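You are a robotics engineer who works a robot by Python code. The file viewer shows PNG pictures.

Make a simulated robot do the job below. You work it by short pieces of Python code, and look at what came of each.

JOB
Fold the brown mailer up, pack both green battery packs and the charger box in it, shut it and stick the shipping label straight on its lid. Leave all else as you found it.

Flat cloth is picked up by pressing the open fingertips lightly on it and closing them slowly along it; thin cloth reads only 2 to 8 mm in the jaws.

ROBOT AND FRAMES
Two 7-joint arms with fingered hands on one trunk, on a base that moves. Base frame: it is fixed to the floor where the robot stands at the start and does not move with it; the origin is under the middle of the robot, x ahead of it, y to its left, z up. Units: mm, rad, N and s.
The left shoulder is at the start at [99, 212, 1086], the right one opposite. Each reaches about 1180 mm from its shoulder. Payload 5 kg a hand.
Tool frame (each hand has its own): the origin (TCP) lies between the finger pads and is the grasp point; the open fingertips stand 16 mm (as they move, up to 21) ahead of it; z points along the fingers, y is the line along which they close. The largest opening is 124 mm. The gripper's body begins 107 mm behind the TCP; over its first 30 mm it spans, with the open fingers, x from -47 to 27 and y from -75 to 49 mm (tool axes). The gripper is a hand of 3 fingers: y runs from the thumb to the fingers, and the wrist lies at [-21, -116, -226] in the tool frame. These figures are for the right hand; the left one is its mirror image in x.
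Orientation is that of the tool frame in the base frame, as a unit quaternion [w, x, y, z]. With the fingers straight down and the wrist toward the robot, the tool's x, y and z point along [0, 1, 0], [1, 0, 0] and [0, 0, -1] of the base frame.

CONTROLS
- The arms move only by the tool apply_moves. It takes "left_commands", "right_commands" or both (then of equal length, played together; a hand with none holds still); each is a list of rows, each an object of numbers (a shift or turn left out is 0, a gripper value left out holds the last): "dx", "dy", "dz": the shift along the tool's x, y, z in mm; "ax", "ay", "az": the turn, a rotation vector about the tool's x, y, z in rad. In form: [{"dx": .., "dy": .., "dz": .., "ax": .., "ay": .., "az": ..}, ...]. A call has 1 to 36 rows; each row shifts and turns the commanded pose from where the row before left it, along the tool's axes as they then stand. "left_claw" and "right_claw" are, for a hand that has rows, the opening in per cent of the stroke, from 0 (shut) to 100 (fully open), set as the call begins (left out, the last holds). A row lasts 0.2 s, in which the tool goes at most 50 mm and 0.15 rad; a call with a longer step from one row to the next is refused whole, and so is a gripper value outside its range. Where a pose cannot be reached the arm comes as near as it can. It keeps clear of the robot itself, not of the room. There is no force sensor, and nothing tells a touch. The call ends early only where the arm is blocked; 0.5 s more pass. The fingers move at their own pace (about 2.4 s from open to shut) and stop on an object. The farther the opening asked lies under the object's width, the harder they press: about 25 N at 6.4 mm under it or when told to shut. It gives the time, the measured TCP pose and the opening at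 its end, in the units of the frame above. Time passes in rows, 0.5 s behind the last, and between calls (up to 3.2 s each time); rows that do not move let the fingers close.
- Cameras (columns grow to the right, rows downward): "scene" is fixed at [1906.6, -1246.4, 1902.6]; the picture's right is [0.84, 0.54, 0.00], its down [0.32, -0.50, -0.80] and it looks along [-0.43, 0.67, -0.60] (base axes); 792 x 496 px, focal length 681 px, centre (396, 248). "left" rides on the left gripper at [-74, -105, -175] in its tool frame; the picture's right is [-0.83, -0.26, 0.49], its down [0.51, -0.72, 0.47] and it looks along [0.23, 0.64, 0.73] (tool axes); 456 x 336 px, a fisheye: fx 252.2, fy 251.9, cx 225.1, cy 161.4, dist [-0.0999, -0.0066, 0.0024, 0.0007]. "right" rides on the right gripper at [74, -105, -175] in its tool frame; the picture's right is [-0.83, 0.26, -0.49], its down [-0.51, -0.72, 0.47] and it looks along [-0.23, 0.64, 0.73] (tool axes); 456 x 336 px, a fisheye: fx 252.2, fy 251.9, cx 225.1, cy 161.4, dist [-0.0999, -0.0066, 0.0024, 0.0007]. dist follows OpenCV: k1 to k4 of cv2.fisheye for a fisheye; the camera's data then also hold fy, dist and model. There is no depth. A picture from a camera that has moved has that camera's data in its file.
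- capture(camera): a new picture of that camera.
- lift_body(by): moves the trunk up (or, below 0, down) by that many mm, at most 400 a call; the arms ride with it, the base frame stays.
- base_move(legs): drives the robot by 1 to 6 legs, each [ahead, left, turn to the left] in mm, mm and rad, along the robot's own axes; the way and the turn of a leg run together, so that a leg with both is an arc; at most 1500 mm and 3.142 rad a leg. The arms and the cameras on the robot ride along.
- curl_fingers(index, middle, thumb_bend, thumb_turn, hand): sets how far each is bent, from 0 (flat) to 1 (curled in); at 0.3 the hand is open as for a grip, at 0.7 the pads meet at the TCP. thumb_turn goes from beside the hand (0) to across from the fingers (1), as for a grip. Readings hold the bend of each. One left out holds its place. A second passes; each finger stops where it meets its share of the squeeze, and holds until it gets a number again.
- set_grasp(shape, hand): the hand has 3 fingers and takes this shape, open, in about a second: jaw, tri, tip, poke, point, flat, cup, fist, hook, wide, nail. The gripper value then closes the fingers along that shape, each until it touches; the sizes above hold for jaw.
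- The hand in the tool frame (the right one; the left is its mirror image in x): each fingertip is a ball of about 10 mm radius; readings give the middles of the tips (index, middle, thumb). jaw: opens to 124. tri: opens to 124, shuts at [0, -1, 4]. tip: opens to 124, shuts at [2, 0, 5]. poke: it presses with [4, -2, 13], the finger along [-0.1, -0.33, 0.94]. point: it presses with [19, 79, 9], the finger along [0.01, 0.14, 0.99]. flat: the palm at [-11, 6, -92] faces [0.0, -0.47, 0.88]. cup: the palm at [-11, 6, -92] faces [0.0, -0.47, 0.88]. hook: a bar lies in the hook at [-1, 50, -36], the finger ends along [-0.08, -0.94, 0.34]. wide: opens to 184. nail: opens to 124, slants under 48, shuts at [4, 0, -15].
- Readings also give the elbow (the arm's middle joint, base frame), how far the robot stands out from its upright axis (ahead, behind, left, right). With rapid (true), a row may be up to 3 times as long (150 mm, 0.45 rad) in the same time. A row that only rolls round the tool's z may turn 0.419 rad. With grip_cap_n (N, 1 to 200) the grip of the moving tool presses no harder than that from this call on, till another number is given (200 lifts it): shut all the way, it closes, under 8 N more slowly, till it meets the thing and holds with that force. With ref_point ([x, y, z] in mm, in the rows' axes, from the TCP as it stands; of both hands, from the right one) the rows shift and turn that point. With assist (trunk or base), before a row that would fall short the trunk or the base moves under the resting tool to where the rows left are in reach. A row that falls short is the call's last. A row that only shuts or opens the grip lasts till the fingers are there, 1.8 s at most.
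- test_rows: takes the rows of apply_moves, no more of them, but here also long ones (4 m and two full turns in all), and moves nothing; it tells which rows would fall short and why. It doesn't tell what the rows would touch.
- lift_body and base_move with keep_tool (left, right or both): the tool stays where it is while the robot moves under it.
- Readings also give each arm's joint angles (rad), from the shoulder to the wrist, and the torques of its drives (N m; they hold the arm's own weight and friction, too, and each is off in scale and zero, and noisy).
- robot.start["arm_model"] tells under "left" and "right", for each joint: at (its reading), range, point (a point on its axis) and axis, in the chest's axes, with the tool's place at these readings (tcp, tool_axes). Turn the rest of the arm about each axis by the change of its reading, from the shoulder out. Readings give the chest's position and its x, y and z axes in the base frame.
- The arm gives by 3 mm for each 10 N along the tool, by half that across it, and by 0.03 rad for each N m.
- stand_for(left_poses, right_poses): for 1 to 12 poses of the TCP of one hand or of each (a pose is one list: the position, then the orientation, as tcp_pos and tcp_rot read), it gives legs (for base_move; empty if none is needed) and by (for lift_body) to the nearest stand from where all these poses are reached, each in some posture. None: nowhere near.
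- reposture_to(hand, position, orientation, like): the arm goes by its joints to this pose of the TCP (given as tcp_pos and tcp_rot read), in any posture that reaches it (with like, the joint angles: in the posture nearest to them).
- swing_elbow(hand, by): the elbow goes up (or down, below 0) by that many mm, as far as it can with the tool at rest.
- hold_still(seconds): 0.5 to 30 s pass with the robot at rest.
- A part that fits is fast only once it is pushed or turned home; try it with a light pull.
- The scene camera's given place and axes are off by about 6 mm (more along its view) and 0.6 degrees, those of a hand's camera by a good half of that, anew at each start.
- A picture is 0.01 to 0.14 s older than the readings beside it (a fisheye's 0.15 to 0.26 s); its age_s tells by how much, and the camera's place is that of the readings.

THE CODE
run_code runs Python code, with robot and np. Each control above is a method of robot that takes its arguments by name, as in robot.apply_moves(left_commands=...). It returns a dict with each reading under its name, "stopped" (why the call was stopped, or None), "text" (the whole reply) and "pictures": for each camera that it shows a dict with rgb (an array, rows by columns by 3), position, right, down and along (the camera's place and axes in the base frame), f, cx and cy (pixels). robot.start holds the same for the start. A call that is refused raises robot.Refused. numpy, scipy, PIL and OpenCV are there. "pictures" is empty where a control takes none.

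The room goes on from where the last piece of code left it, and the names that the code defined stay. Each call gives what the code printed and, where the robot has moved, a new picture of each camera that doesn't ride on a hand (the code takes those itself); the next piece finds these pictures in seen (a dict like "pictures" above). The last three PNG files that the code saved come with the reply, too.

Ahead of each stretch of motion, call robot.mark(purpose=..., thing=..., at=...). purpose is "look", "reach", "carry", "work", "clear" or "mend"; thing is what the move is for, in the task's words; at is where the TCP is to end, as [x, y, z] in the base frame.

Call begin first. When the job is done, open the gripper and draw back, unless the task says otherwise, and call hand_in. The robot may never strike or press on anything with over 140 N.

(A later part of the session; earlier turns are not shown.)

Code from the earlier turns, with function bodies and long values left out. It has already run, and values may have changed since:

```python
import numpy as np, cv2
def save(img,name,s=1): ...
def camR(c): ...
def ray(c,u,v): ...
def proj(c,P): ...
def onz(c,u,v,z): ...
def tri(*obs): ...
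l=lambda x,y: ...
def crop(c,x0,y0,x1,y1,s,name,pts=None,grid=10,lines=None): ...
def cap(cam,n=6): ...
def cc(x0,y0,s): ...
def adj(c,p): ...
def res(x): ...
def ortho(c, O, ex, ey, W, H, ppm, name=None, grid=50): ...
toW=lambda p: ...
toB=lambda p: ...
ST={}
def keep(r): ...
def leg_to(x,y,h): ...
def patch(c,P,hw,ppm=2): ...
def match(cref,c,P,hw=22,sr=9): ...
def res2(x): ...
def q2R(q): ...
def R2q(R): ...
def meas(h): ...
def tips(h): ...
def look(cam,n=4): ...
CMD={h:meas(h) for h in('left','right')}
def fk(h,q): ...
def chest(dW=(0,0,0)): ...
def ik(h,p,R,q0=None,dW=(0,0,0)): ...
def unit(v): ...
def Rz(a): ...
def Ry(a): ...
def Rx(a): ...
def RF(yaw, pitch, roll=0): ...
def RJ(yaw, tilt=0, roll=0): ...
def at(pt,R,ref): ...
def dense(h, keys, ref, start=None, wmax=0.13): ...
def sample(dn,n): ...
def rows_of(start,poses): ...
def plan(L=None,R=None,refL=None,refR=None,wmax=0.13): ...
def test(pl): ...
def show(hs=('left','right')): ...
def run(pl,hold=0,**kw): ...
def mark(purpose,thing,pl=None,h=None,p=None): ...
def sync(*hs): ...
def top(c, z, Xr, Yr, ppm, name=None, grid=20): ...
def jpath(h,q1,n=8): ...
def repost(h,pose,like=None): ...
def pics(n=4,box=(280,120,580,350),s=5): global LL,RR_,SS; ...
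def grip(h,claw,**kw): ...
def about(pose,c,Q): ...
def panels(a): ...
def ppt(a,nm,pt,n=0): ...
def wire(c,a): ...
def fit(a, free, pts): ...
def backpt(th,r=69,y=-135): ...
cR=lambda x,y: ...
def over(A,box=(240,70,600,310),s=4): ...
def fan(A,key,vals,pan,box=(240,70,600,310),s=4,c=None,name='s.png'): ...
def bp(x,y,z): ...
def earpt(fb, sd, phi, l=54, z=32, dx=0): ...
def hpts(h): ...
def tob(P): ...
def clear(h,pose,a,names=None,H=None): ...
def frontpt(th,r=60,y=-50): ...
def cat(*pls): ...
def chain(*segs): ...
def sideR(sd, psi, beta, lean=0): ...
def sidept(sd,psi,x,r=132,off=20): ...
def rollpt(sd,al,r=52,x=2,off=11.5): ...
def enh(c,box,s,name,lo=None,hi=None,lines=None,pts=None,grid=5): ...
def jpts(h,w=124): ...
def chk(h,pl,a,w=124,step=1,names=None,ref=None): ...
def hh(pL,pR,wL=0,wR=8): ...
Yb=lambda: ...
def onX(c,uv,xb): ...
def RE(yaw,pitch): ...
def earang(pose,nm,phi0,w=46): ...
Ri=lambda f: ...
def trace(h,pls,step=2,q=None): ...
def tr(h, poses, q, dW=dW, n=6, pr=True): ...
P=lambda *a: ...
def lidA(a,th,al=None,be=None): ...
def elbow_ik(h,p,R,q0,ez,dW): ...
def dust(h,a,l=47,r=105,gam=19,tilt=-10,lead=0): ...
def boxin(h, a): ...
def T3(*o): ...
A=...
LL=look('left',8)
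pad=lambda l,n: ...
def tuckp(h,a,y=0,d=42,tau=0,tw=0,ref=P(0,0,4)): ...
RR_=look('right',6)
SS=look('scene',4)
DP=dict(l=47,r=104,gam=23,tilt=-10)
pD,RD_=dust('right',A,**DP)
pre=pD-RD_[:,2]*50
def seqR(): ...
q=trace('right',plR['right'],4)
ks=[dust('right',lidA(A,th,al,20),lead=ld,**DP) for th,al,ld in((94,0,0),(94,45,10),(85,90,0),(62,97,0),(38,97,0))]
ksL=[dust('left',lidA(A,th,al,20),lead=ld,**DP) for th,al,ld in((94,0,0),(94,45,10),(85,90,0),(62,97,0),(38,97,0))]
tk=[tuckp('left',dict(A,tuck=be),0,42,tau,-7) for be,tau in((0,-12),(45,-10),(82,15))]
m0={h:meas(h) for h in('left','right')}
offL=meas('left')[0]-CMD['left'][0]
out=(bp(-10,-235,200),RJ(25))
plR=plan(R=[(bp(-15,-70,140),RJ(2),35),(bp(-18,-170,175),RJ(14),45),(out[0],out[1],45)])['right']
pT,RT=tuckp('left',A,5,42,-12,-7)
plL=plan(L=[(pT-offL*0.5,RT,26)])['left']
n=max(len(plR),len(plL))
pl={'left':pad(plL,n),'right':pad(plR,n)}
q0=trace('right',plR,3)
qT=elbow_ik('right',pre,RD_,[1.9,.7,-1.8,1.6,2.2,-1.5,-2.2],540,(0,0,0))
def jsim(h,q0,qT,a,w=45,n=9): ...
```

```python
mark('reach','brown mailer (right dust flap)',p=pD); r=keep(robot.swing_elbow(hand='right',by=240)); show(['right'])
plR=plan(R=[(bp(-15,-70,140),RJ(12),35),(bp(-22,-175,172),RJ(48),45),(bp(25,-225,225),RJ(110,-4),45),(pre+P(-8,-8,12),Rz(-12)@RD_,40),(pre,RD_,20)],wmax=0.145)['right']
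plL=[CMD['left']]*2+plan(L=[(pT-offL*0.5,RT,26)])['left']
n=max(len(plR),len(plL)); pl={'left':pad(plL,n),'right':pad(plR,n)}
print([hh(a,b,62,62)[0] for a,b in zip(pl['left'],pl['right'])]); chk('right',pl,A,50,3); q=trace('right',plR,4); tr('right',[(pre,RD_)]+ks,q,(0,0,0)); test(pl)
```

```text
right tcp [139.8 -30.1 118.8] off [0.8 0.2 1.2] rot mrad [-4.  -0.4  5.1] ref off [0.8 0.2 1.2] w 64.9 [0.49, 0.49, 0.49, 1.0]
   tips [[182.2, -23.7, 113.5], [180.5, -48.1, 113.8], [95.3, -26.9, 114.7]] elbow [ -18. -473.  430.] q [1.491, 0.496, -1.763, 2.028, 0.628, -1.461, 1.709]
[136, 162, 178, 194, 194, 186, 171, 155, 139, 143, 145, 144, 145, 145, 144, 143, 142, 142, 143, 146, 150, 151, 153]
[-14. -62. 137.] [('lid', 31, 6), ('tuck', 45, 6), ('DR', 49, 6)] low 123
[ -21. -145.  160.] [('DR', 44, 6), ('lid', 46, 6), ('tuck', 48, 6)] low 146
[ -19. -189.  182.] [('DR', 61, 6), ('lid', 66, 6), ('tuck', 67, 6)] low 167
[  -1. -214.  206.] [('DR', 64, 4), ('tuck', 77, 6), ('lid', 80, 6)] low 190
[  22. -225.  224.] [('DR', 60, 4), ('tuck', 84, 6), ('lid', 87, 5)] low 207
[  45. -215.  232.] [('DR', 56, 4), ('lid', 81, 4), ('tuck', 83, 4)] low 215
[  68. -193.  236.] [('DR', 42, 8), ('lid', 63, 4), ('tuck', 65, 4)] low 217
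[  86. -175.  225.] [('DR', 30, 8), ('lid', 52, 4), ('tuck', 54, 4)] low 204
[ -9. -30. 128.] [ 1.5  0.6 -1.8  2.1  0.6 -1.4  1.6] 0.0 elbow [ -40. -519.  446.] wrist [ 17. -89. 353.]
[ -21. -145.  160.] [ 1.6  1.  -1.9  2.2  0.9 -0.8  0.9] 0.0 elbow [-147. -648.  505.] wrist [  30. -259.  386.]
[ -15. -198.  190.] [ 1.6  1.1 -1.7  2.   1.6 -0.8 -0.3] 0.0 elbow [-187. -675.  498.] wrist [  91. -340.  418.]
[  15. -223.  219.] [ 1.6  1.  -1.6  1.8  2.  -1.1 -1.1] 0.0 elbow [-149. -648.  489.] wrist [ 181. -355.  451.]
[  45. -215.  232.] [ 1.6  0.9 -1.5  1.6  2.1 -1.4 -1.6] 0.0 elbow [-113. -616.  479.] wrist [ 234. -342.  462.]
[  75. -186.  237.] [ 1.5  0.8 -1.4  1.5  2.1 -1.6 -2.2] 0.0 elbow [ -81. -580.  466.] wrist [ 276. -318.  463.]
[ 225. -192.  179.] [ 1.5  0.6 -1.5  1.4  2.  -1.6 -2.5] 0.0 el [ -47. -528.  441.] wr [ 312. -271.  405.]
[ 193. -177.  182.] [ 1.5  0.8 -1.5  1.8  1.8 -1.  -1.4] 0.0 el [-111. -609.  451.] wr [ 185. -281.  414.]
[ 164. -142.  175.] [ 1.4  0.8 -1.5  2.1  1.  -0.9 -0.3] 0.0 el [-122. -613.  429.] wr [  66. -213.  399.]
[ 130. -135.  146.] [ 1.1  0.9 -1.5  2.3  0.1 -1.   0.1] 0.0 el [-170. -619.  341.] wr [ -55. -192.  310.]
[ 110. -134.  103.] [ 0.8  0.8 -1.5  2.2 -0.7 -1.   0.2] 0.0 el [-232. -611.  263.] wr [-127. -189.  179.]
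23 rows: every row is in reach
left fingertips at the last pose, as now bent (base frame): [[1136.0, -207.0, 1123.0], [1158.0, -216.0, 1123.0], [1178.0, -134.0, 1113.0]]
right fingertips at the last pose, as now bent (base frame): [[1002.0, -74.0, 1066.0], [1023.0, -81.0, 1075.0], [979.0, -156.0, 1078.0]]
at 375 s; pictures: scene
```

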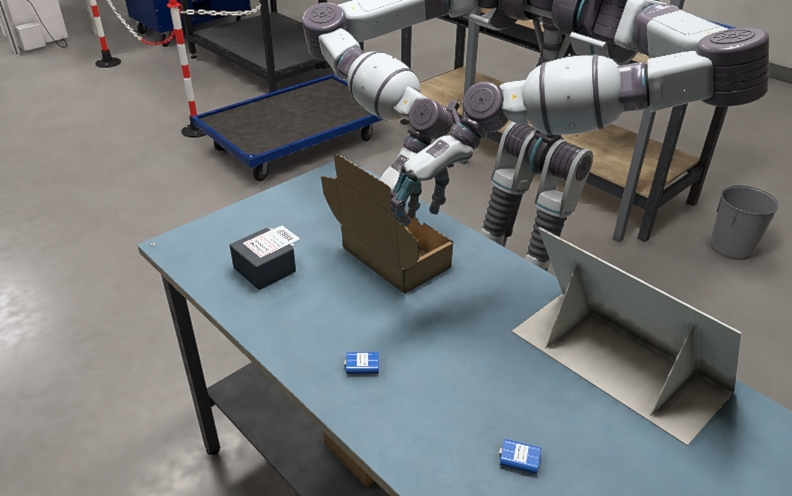

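```python
plR=plan(R=[(bp(-15,-70,140),RJ(12),35),(bp(-22,-175,172),RJ(48),45),(bp(25,-225,225),RJ(110,-4),45),(pre+P(-8,-8,12),Rz(-12)@RD_,40),(pre,RD_,25),(pD,RD_,18)],wmax=0.145)['right']
pl={'left':pad([CMD['left']]*3+plL[2:],len(plR)),'right':plR}
mark('reach','brown mailer (tuck flap and right dust flap)',pl,'right'); run(pl,left_claw=34,right_claw=34)
pics(4); over(A,(270,110,480,310),6)
def flapc(h,nm,a=None):
    T=panels(a or A)[nm][0]; return ((tips(h)-T[:3,3])@T[:3,:3]).round(1).tolist()
print(flapc('left','tuck'),flapc('right','DR'))
```

```text
t 380.4 rows 26
left tcp [234.3 -32.3 273.6] off [-6.4 -2.4  3.1] rot mrad [-3.  -0.6 -0. ] ref off [-6.4 -2.4  3.1] w 43.5 [0.57, 0.57, 0.56, 1.0]
   tips [[262.5, -45.9, 272.6], [267.3, -23.5, 274.1], [203.4, -27.4, 266.5]] elbow [-41. 417. 605.] q [1.936, 0.672, -1.962, 2.033, 0.806, -1.073, 1.511]
right tcp [ 225.7 -193.   181.1] off [ 0.4 -0.9  1.7] rot mrad [-1.1  4.2 -3. ] ref off [ 0.4 -0.9  1.7] w 42.4 [0.56, 0.56, 0.56, 1.0]
   tips [[195.1, -196.1, 170.8], [196.9, -174.0, 180.1], [257.8, -195.5, 180.8]] elbow [ -40. -528.  486.] q [1.597, 0.621, -1.667, 1.344, 2.175, -1.571, -2.522]
[[50.1, -7.7, -23.8], [51.9, 14.9, -27.5], [39.8, 8.1, 35.5]] [[52.3, 93.3, 29.3], [30.2, 102.6, 29.2], [48.9, 107.8, -32.5]]
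at 380 s; pictures: scene, s.png, l.png
```

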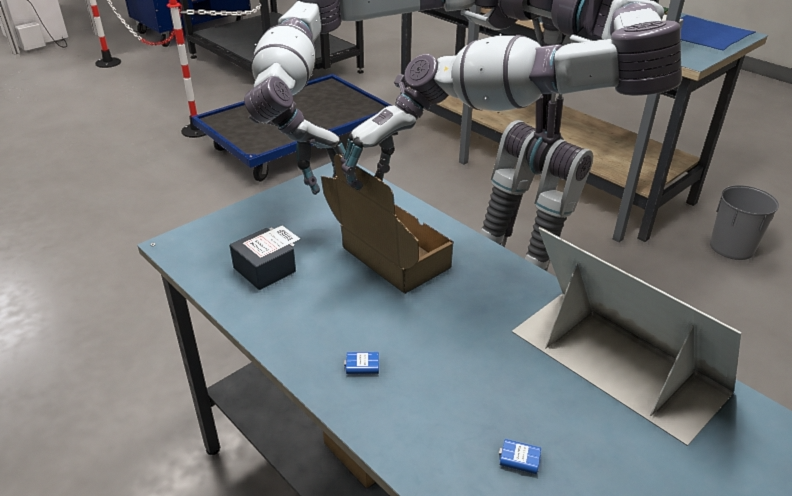

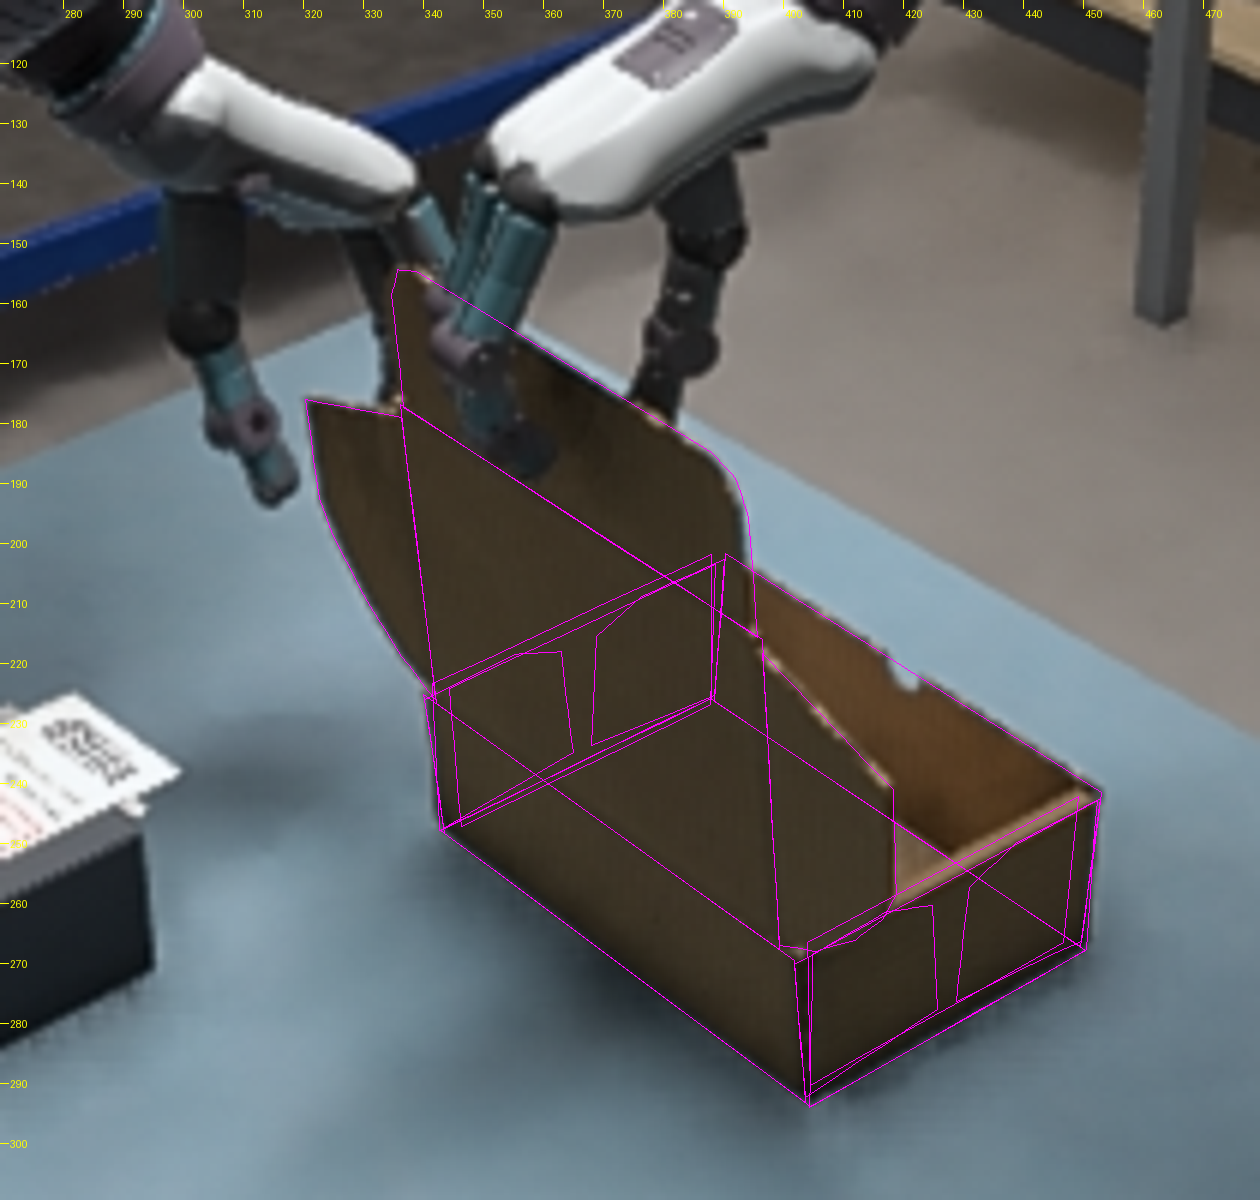

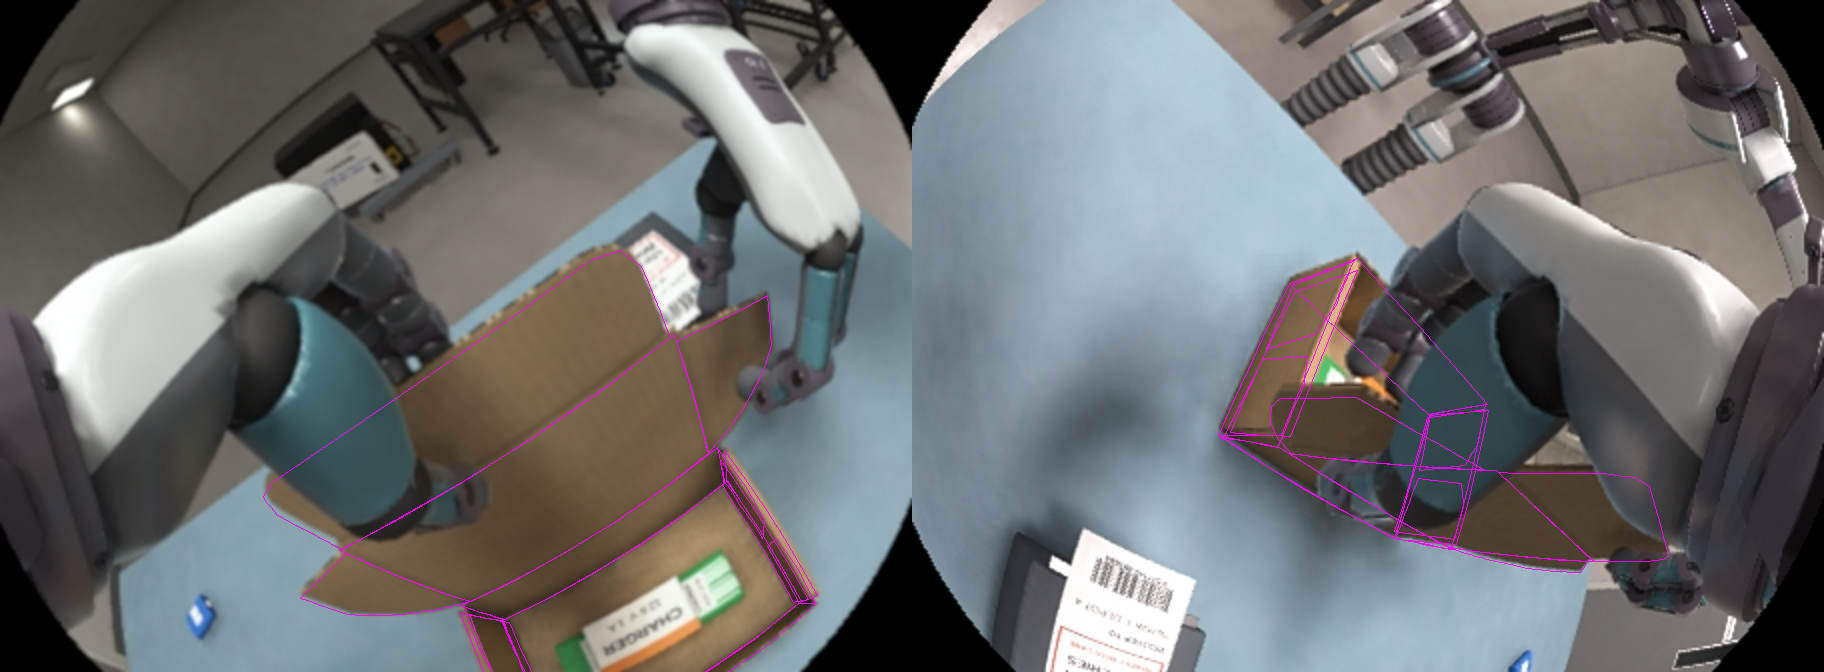

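```python
pl={}
for h,d in(('left',Yb()@P(5,0,-3)),('right',Yb()@P(-2,0,-1))):
    p0,R0=CMD[h]; pl[h]=[(p0+d*min(1,(i+1)/2),R0) for i in range(6)]
mark('reach','brown mailer (tuck flap and right dust flap)',pl,'left'); run(pl,left_claw=0,right_claw=0,grip_cap_n=200)
print(flapc('left','tuck'),flapc('right','DR'))
pics(4); over(A,(270,110,480,310),6)
```

```text
t 382.1 rows 6
left tcp [240.8 -33.9 269. ] off [-4.9 -3.7  1.5] rot mrad [-3.  -0.6 -0. ] ref off [-4.9 -3.7  1.5] w 10.1 [0.67, 0.69, 0.66, 1.0]
   tips [[254.4, -44.7, 266.3], [255.1, -21.1, 265.9], [225.9, -31.4, 263.9]] elbow [-37. 412. 606.] q [1.927, 0.667, -1.962, 2.016, 0.801, -1.065, 1.506]
right tcp [ 223.1 -193.3  180.5] off [-0.1 -1.2  2.1] rot mrad [-1.1  4.2 -3. ] ref off [-0.1 -1.2  2.1] w 2.5 [0.69, 0.7, 0.68, 1.0]
   tips [[212.0, -197.6, 171.9], [217.5, -176.8, 180.6], [238.4, -193.6, 177.4]] elbow [ -39. -530.  482.] q [1.595, 0.625, -1.667, 1.354, 2.173, -1.567, -2.517]
[[43.3, -6.9, -16.1], [42.8, 16.7, -15.8], [38.8, 5.1, 12.7]] [[53.1, 95.6, 12.4], [32.0, 104.6, 8.6], [47.8, 103.0, -13.3]]
at 382 s; pictures: scene, s.png, l.png
```

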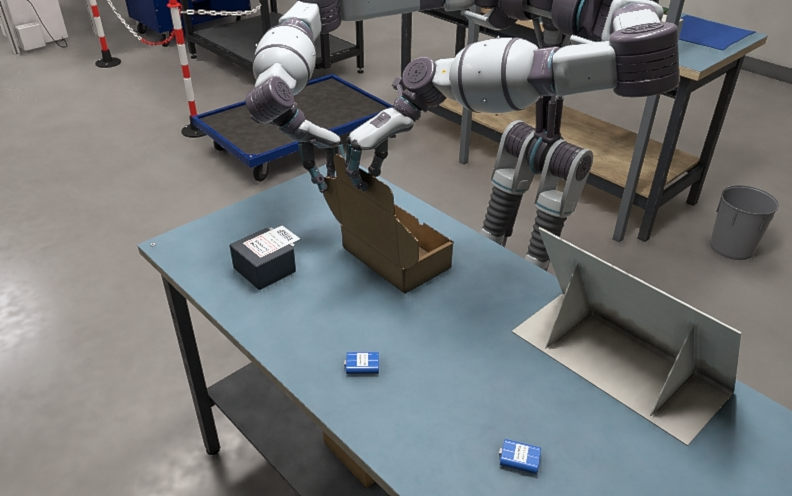

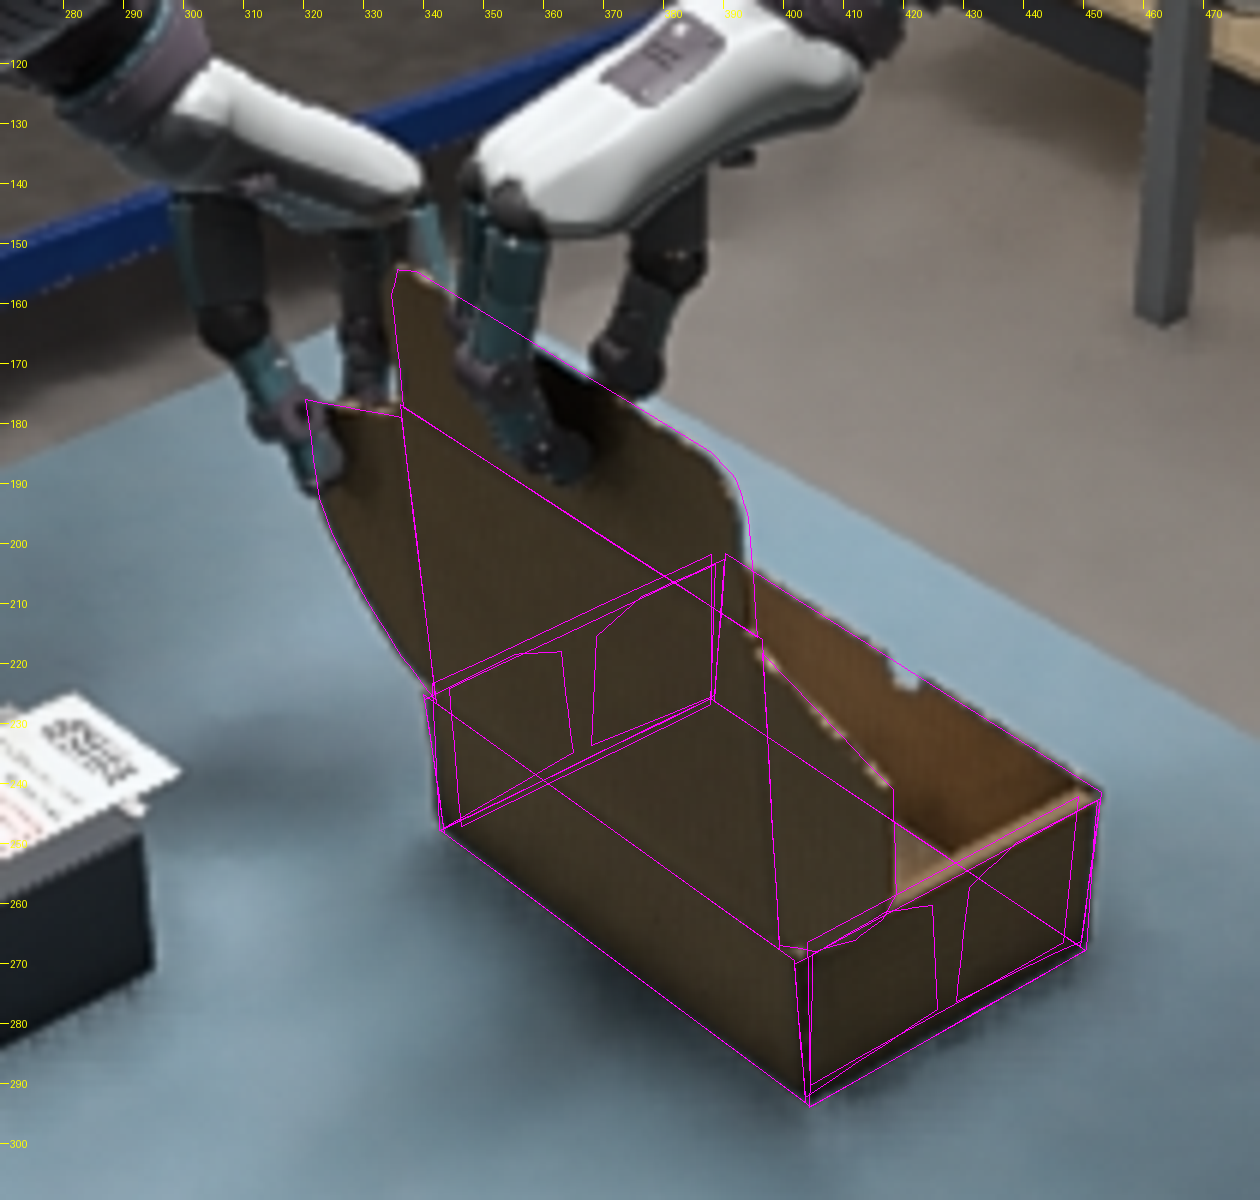

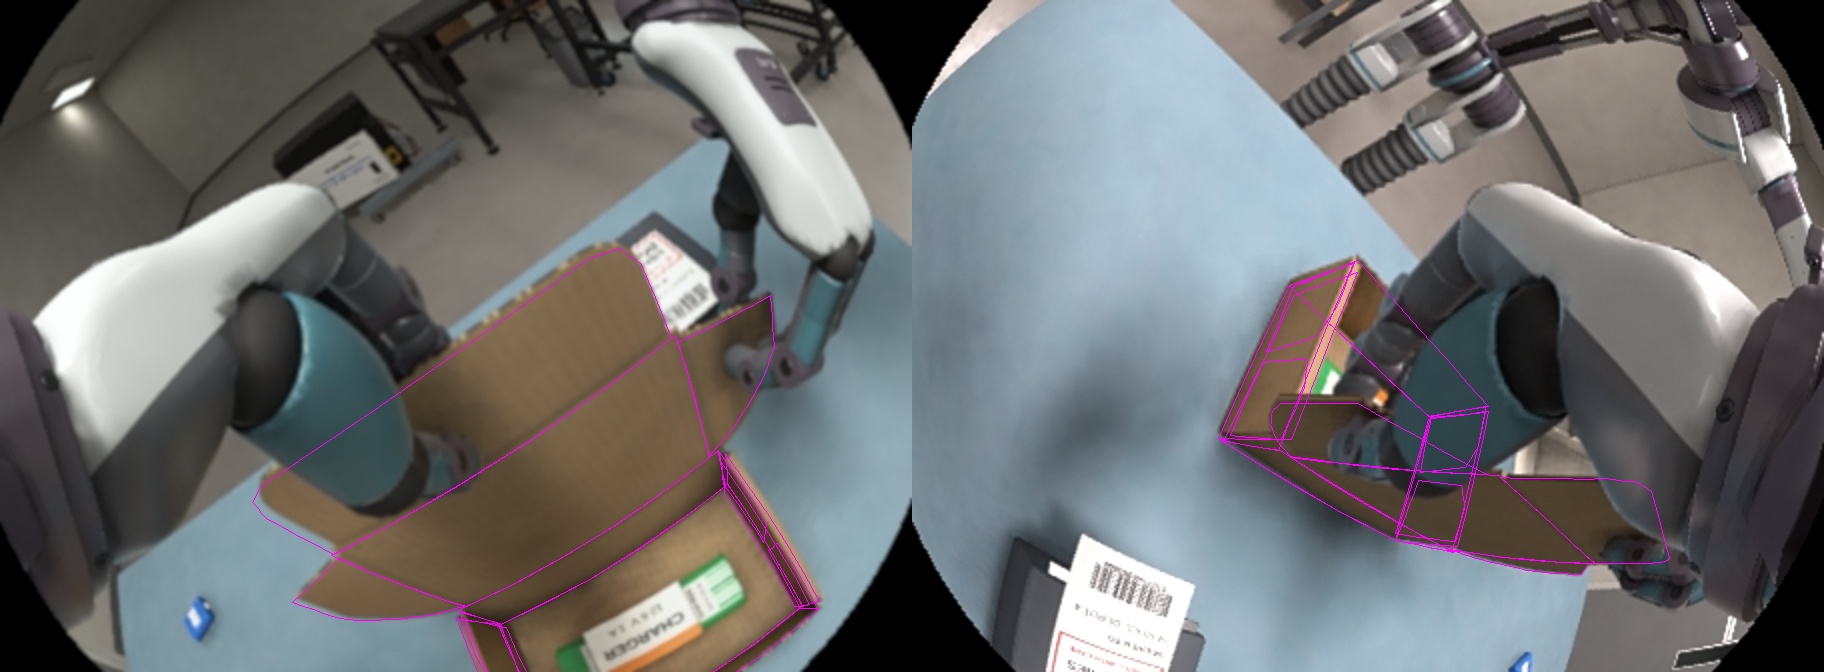

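```python
offL=meas('left')[0]-CMD['left'][0]
def tuck_path(h,a,seq,y,d,tw,off):
    return [(lambda ps:(ps[0]-off,ps[1]))(tuckp(h,dict(a,tuck=be),y,d,tau,tw)) for be,tau in seq]
T=panels(A)['tuck'][0]; cur=(meas('left')[0]+meas('left')[1]@P(0,0,4)-T[:3,3])@T[:3,:3]; print(cur)
seq=[(3,-15),(8,-17),(15,-17),(23,-15),(32,-12),(41,-8),(50,-4),(59,1),(68,6),(76,11),(82,15)]
ps=tuck_path('left',A,seq,cur[1],cur[0],-7,offL)
pl={'left':[CMD['left']]*2+ps}; print([round(float(np.linalg.norm(a[0]-b[0])),1) for a,b in zip(pl['left'][:-1],pl['left'][1:])]); test(pl)
print([hh(p,CMD['right'],3,3)[0] for p in ps])
mark('work','brown mailer (tuck flap)',pl,'left'); run(pl); show(['right'])
a=dict(A,tuck=82); print(flapc('left','tuck',a),flapc('right','DR'))
pics(4); over(a,(270,110,480,310),6)
```

```text
[41.1  3.2 -2.7]
[0.0, 5.2, 4.1, 5.5, 6.1, 6.9, 6.8, 6.8, 6.7, 6.7, 5.9, 4.4]
13 rows: every row is in reach
left fingertips at the last pose, as now bent (base frame): [[1160.0, -138.0, 1094.0], [1184.0, -143.0, 1092.0], [1175.0, -129.0, 1072.0]]
[143, 143, 141, 140, 138, 136, 134, 132, 130, 128, 127]
t 385.5 rows 13
left tcp [190.2 -32.3 239.5] off [-6.7 -4.1  6.3] rot mrad [ -3.6 -10.9  -3.8] ref off [-6.7 -4.1  6.3] w 1.4 [0.7, 0.7, 0.71, 1.0]
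   tips [[198.1, -42.2, 246.6], [199.9, -17.4, 247.8], [188.0, -31.6, 233.2]] elbow [-34. 403. 436.] q [1.504, 0.635, -2.105, 2.173, -0.679, -1.686, 1.859]
right tcp [ 223.4 -190.8  180. ] off [0.1 1.2 1.6] rot mrad [-1.2  3.4  0.8] ref off [0.1 1.2 1.6] w 0.9 [0.71, 0.71, 0.69, 1.0]
   tips [[216.0, -196.7, 172.3], [219.3, -174.0, 181.5], [235.1, -190.5, 178.2]] elbow [ -38. -530.  479.] q [1.59, 0.621, -1.667, 1.349, 2.173, -1.569, -2.522]
[[41.0, -6.9, -14.0], [40.6, 18.0, -15.4], [48.6, 3.2, 1.3]] [[52.0, 96.3, 8.5], [29.2, 105.6, 7.0], [44.9, 103.5, -9.8]]
at 386 s; pictures: scene, s.png, l.png
```

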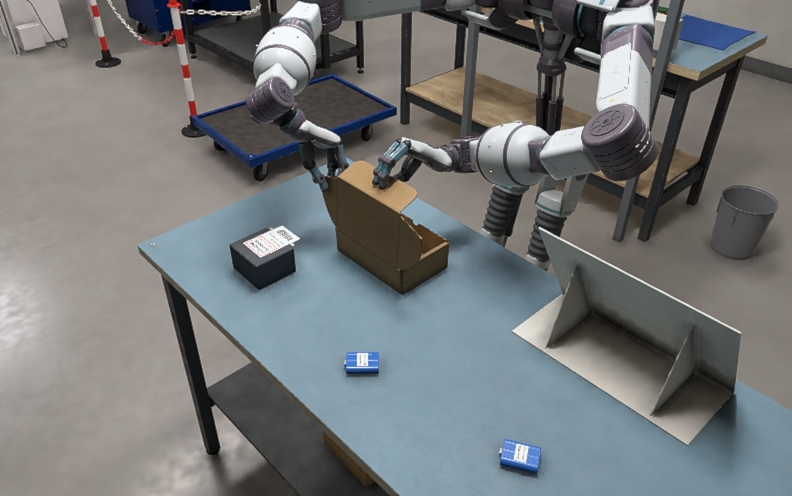

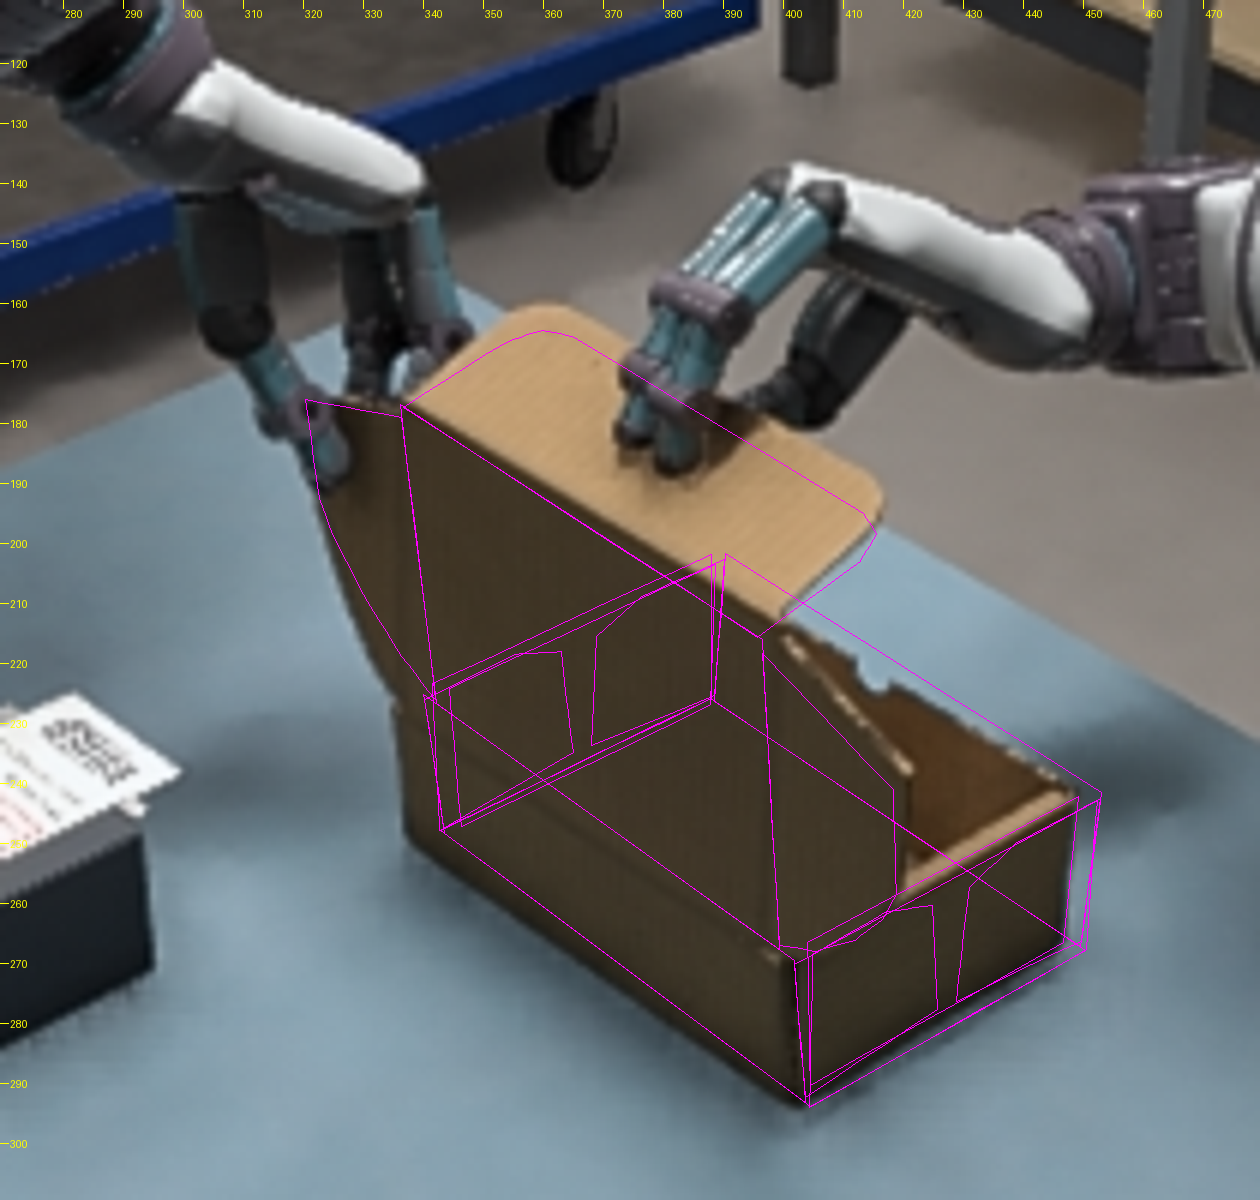

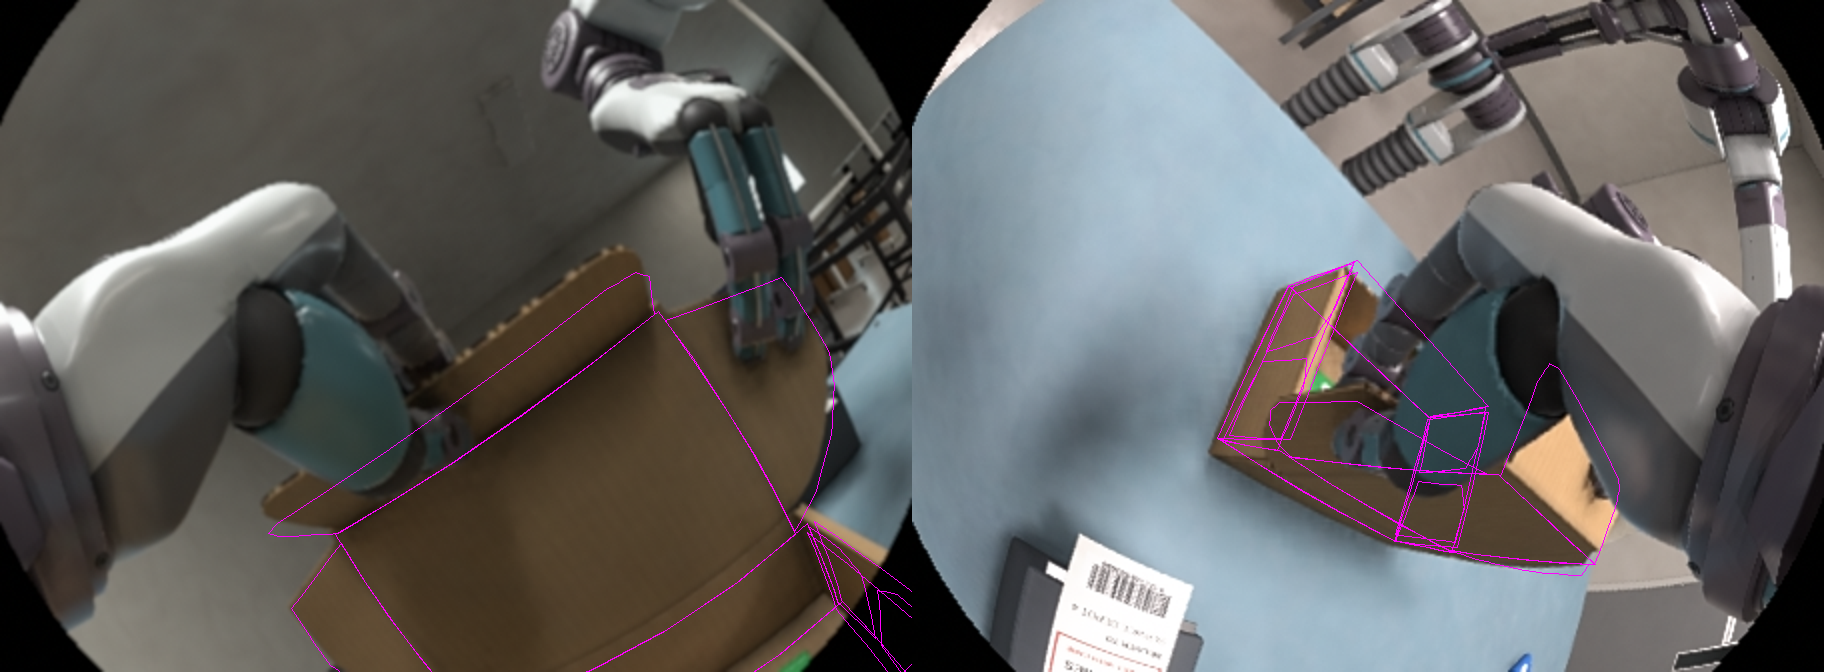

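```python
A=fit(dict(A,tuck=65,DR=5),['x','y','yaw','lid','B','tuck'],[(SS,(402.5,294),'base',(77.7,121)),(SS,(337.5,249),'base',(77.7,-120)),(SS,(446.5,266.5),'base',(-77.7,121)),(SS,(448.5,241.5),'F',(77,-118)),(SS,(398.7,212.5),'lid',(149,107)),(SS,(336.5,176.5),'lid',(149,-107)),(SS,(421,237.5),'DL',(69,-119)),(SS,(397.5,268.3),'lid',(0,108.5)),(SS,(413,188.7),'tuck',(71,86)),(SS,(362,160.3),'tuck',(71,-86)),
 (RR_,(149.5,226),'base',(77.7,-120)),(RR_,(183,145),'base',(-77.7,-121)),(LL,(330,157),'lid',(149,-107)),(LL,(170,266),'lid',(149,107))])
print(flapc('left','tuck'),flapc('right','DR')); over(A,(270,110,480,310),6)
```

```text
{'x': 149.8, 'y': -38.3, 'yaw': -0.6, 'lid': 5.7, 'B': 84.6, 'tuck': 66.3} px 3.2
[[40.3, -3.3, -6.4], [39.4, 21.5, -8.2], [44.4, 7.2, 9.9]] [[50.3, 96.8, 10.9], [27.4, 105.9, 9.8], [42.2, 102.5, -7.5]]
at 386 s; pictures: s.png, l.png
```

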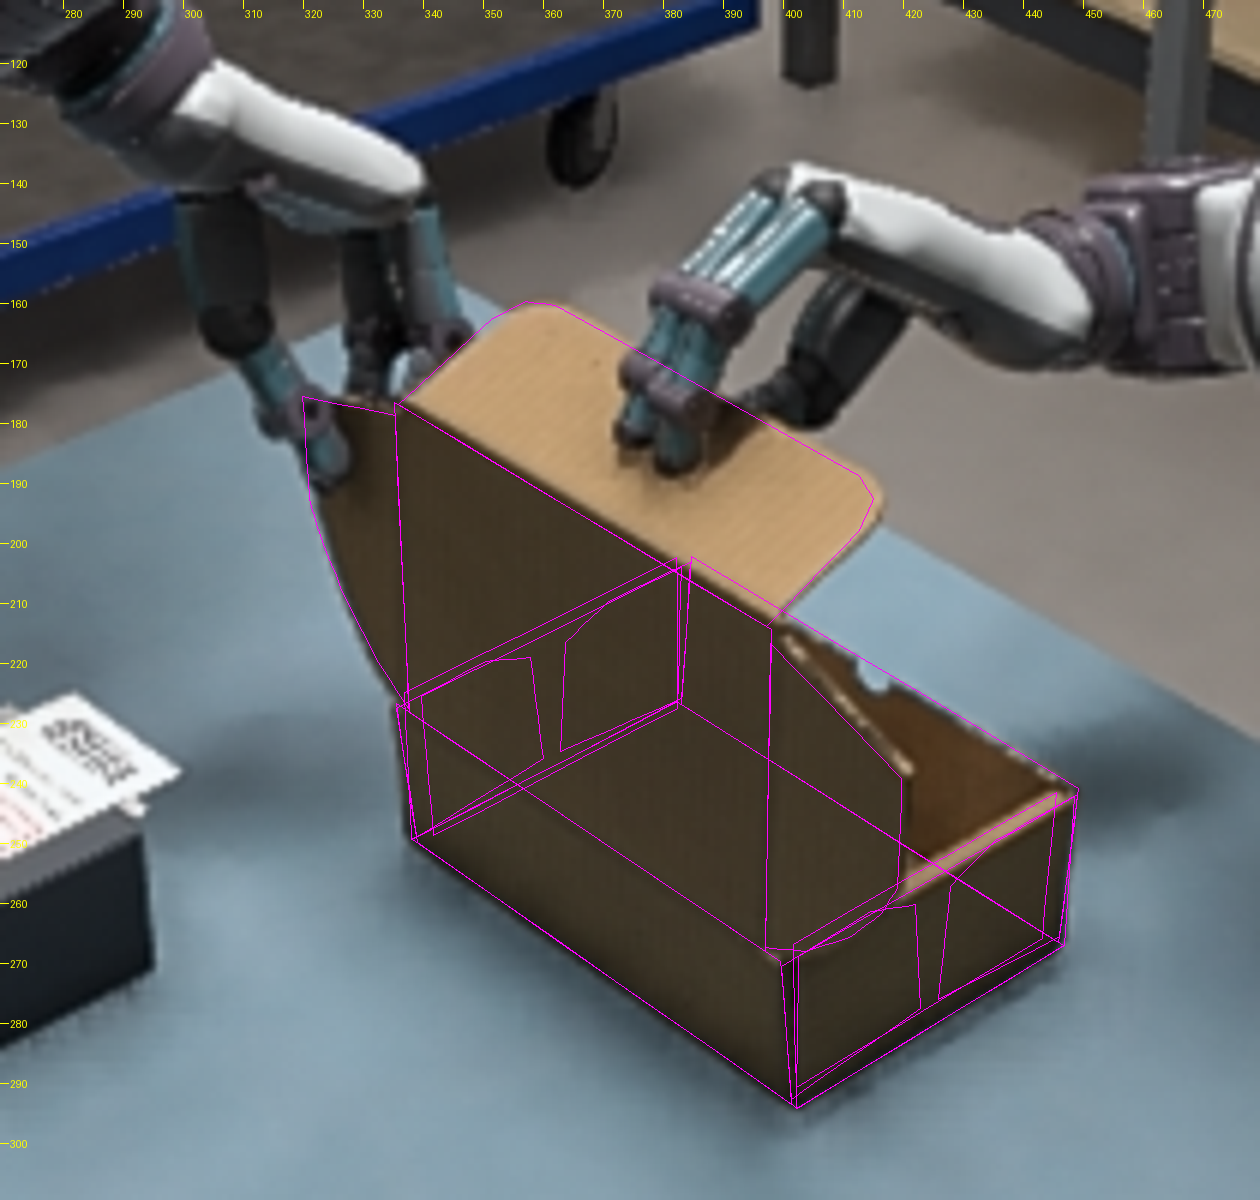

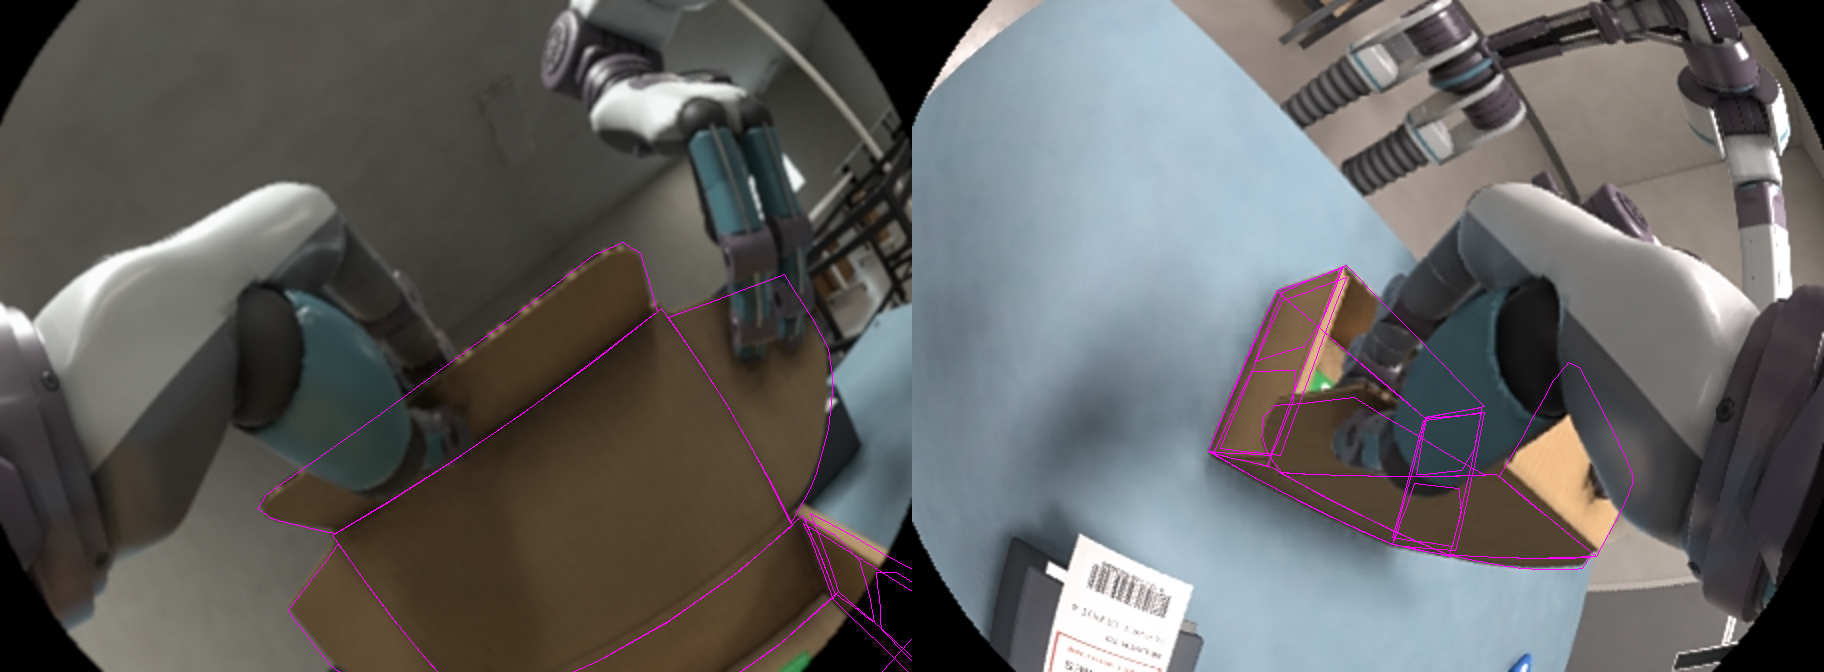

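```python
offL=meas('left')[0]-CMD['left'][0]
T=panels(A)['tuck'][0]; cur=(meas('left')[0]+meas('left')[1]@P(0,0,4)-T[:3,3])@T[:3,:3]; zz=meas('left')[1][:,2]; tau0=np.degrees(np.arcsin(-zz[2]))-np.degrees(np.arcsin(T[2,0])); print(cur,tau0)
ps=tuck_path('left',A,[(72,tau0+2),(78,tau0+4),(84,tau0+6),(89,tau0+8)],cur[1],cur[0],-9,offL)
pl={'left':ps}; print([round(float(np.linalg.norm(a[0]-b[0])),1) for a,b in zip([CMD['left']]+ps[:-1],ps)]); print(tob(ps[-1][0]),ps[-1][1][:,2])
mark('work','brown mailer (tuck flap)',pl,'left'); run(pl)
p0,R0=CMD['left']
pl=chain(dict(L=[(p0+P(-3,0,8),None,3)]),dict(L=[(p0+P(-8,4,36),Ry(14)@R0,12),(p0+P(-48,40,62),Rz(-8)@Ry(26)@R0,28)]))
mark('clear','brown mailer (tuck flap)',pl,'left'); run(pl,left_claw=45)
pics(4); over(dict(A,tuck=28),(270,110,480,310),6)
```

```text
[40.9  6.5  3.4] 2.9822702570770865
[0.9, 4.6, 4.6, 3.8]
[ 44.7  10.5 219.6] [ 1.   0.  -0.2]
t 387.0 rows 4
left tcp [188.9 -33.8 226.1] off [-5.6 -5.5  6.5] rot mrad [ -3.4 -12.6  -6.4] ref off [-5.6 -5.5  6.5] w 1.3 [0.7, 0.7, 0.71, 1.0]
   tips [[194.7, -43.5, 235.2], [195.7, -18.9, 237.0], [190.6, -33.0, 219.5]] elbow [-61. 401. 352.] q [1.288, 0.63, -2.002, 2.023, -1.07, -1.712, 1.785]
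t 389.1 rows 8
left tcp [141.8   6.7 282.9] off [-4.8 -5.   1.3] rot mrad [ 0.   0.2 -2.9] ref off [-4.8 -5.   1.3] w 56.6 [0.52, 0.52, 0.52, 1.0]
   tips [[166.2, -11.1, 308.6], [171.2, 11.4, 310.8], [121.7, 15.7, 250.7]] elbow [-116.  504.  443.] q [1.471, 0.915, -1.895, 2.421, -0.506, -1.384, 1.653]
at 389 s; pictures: scene, s.png, l.png
```

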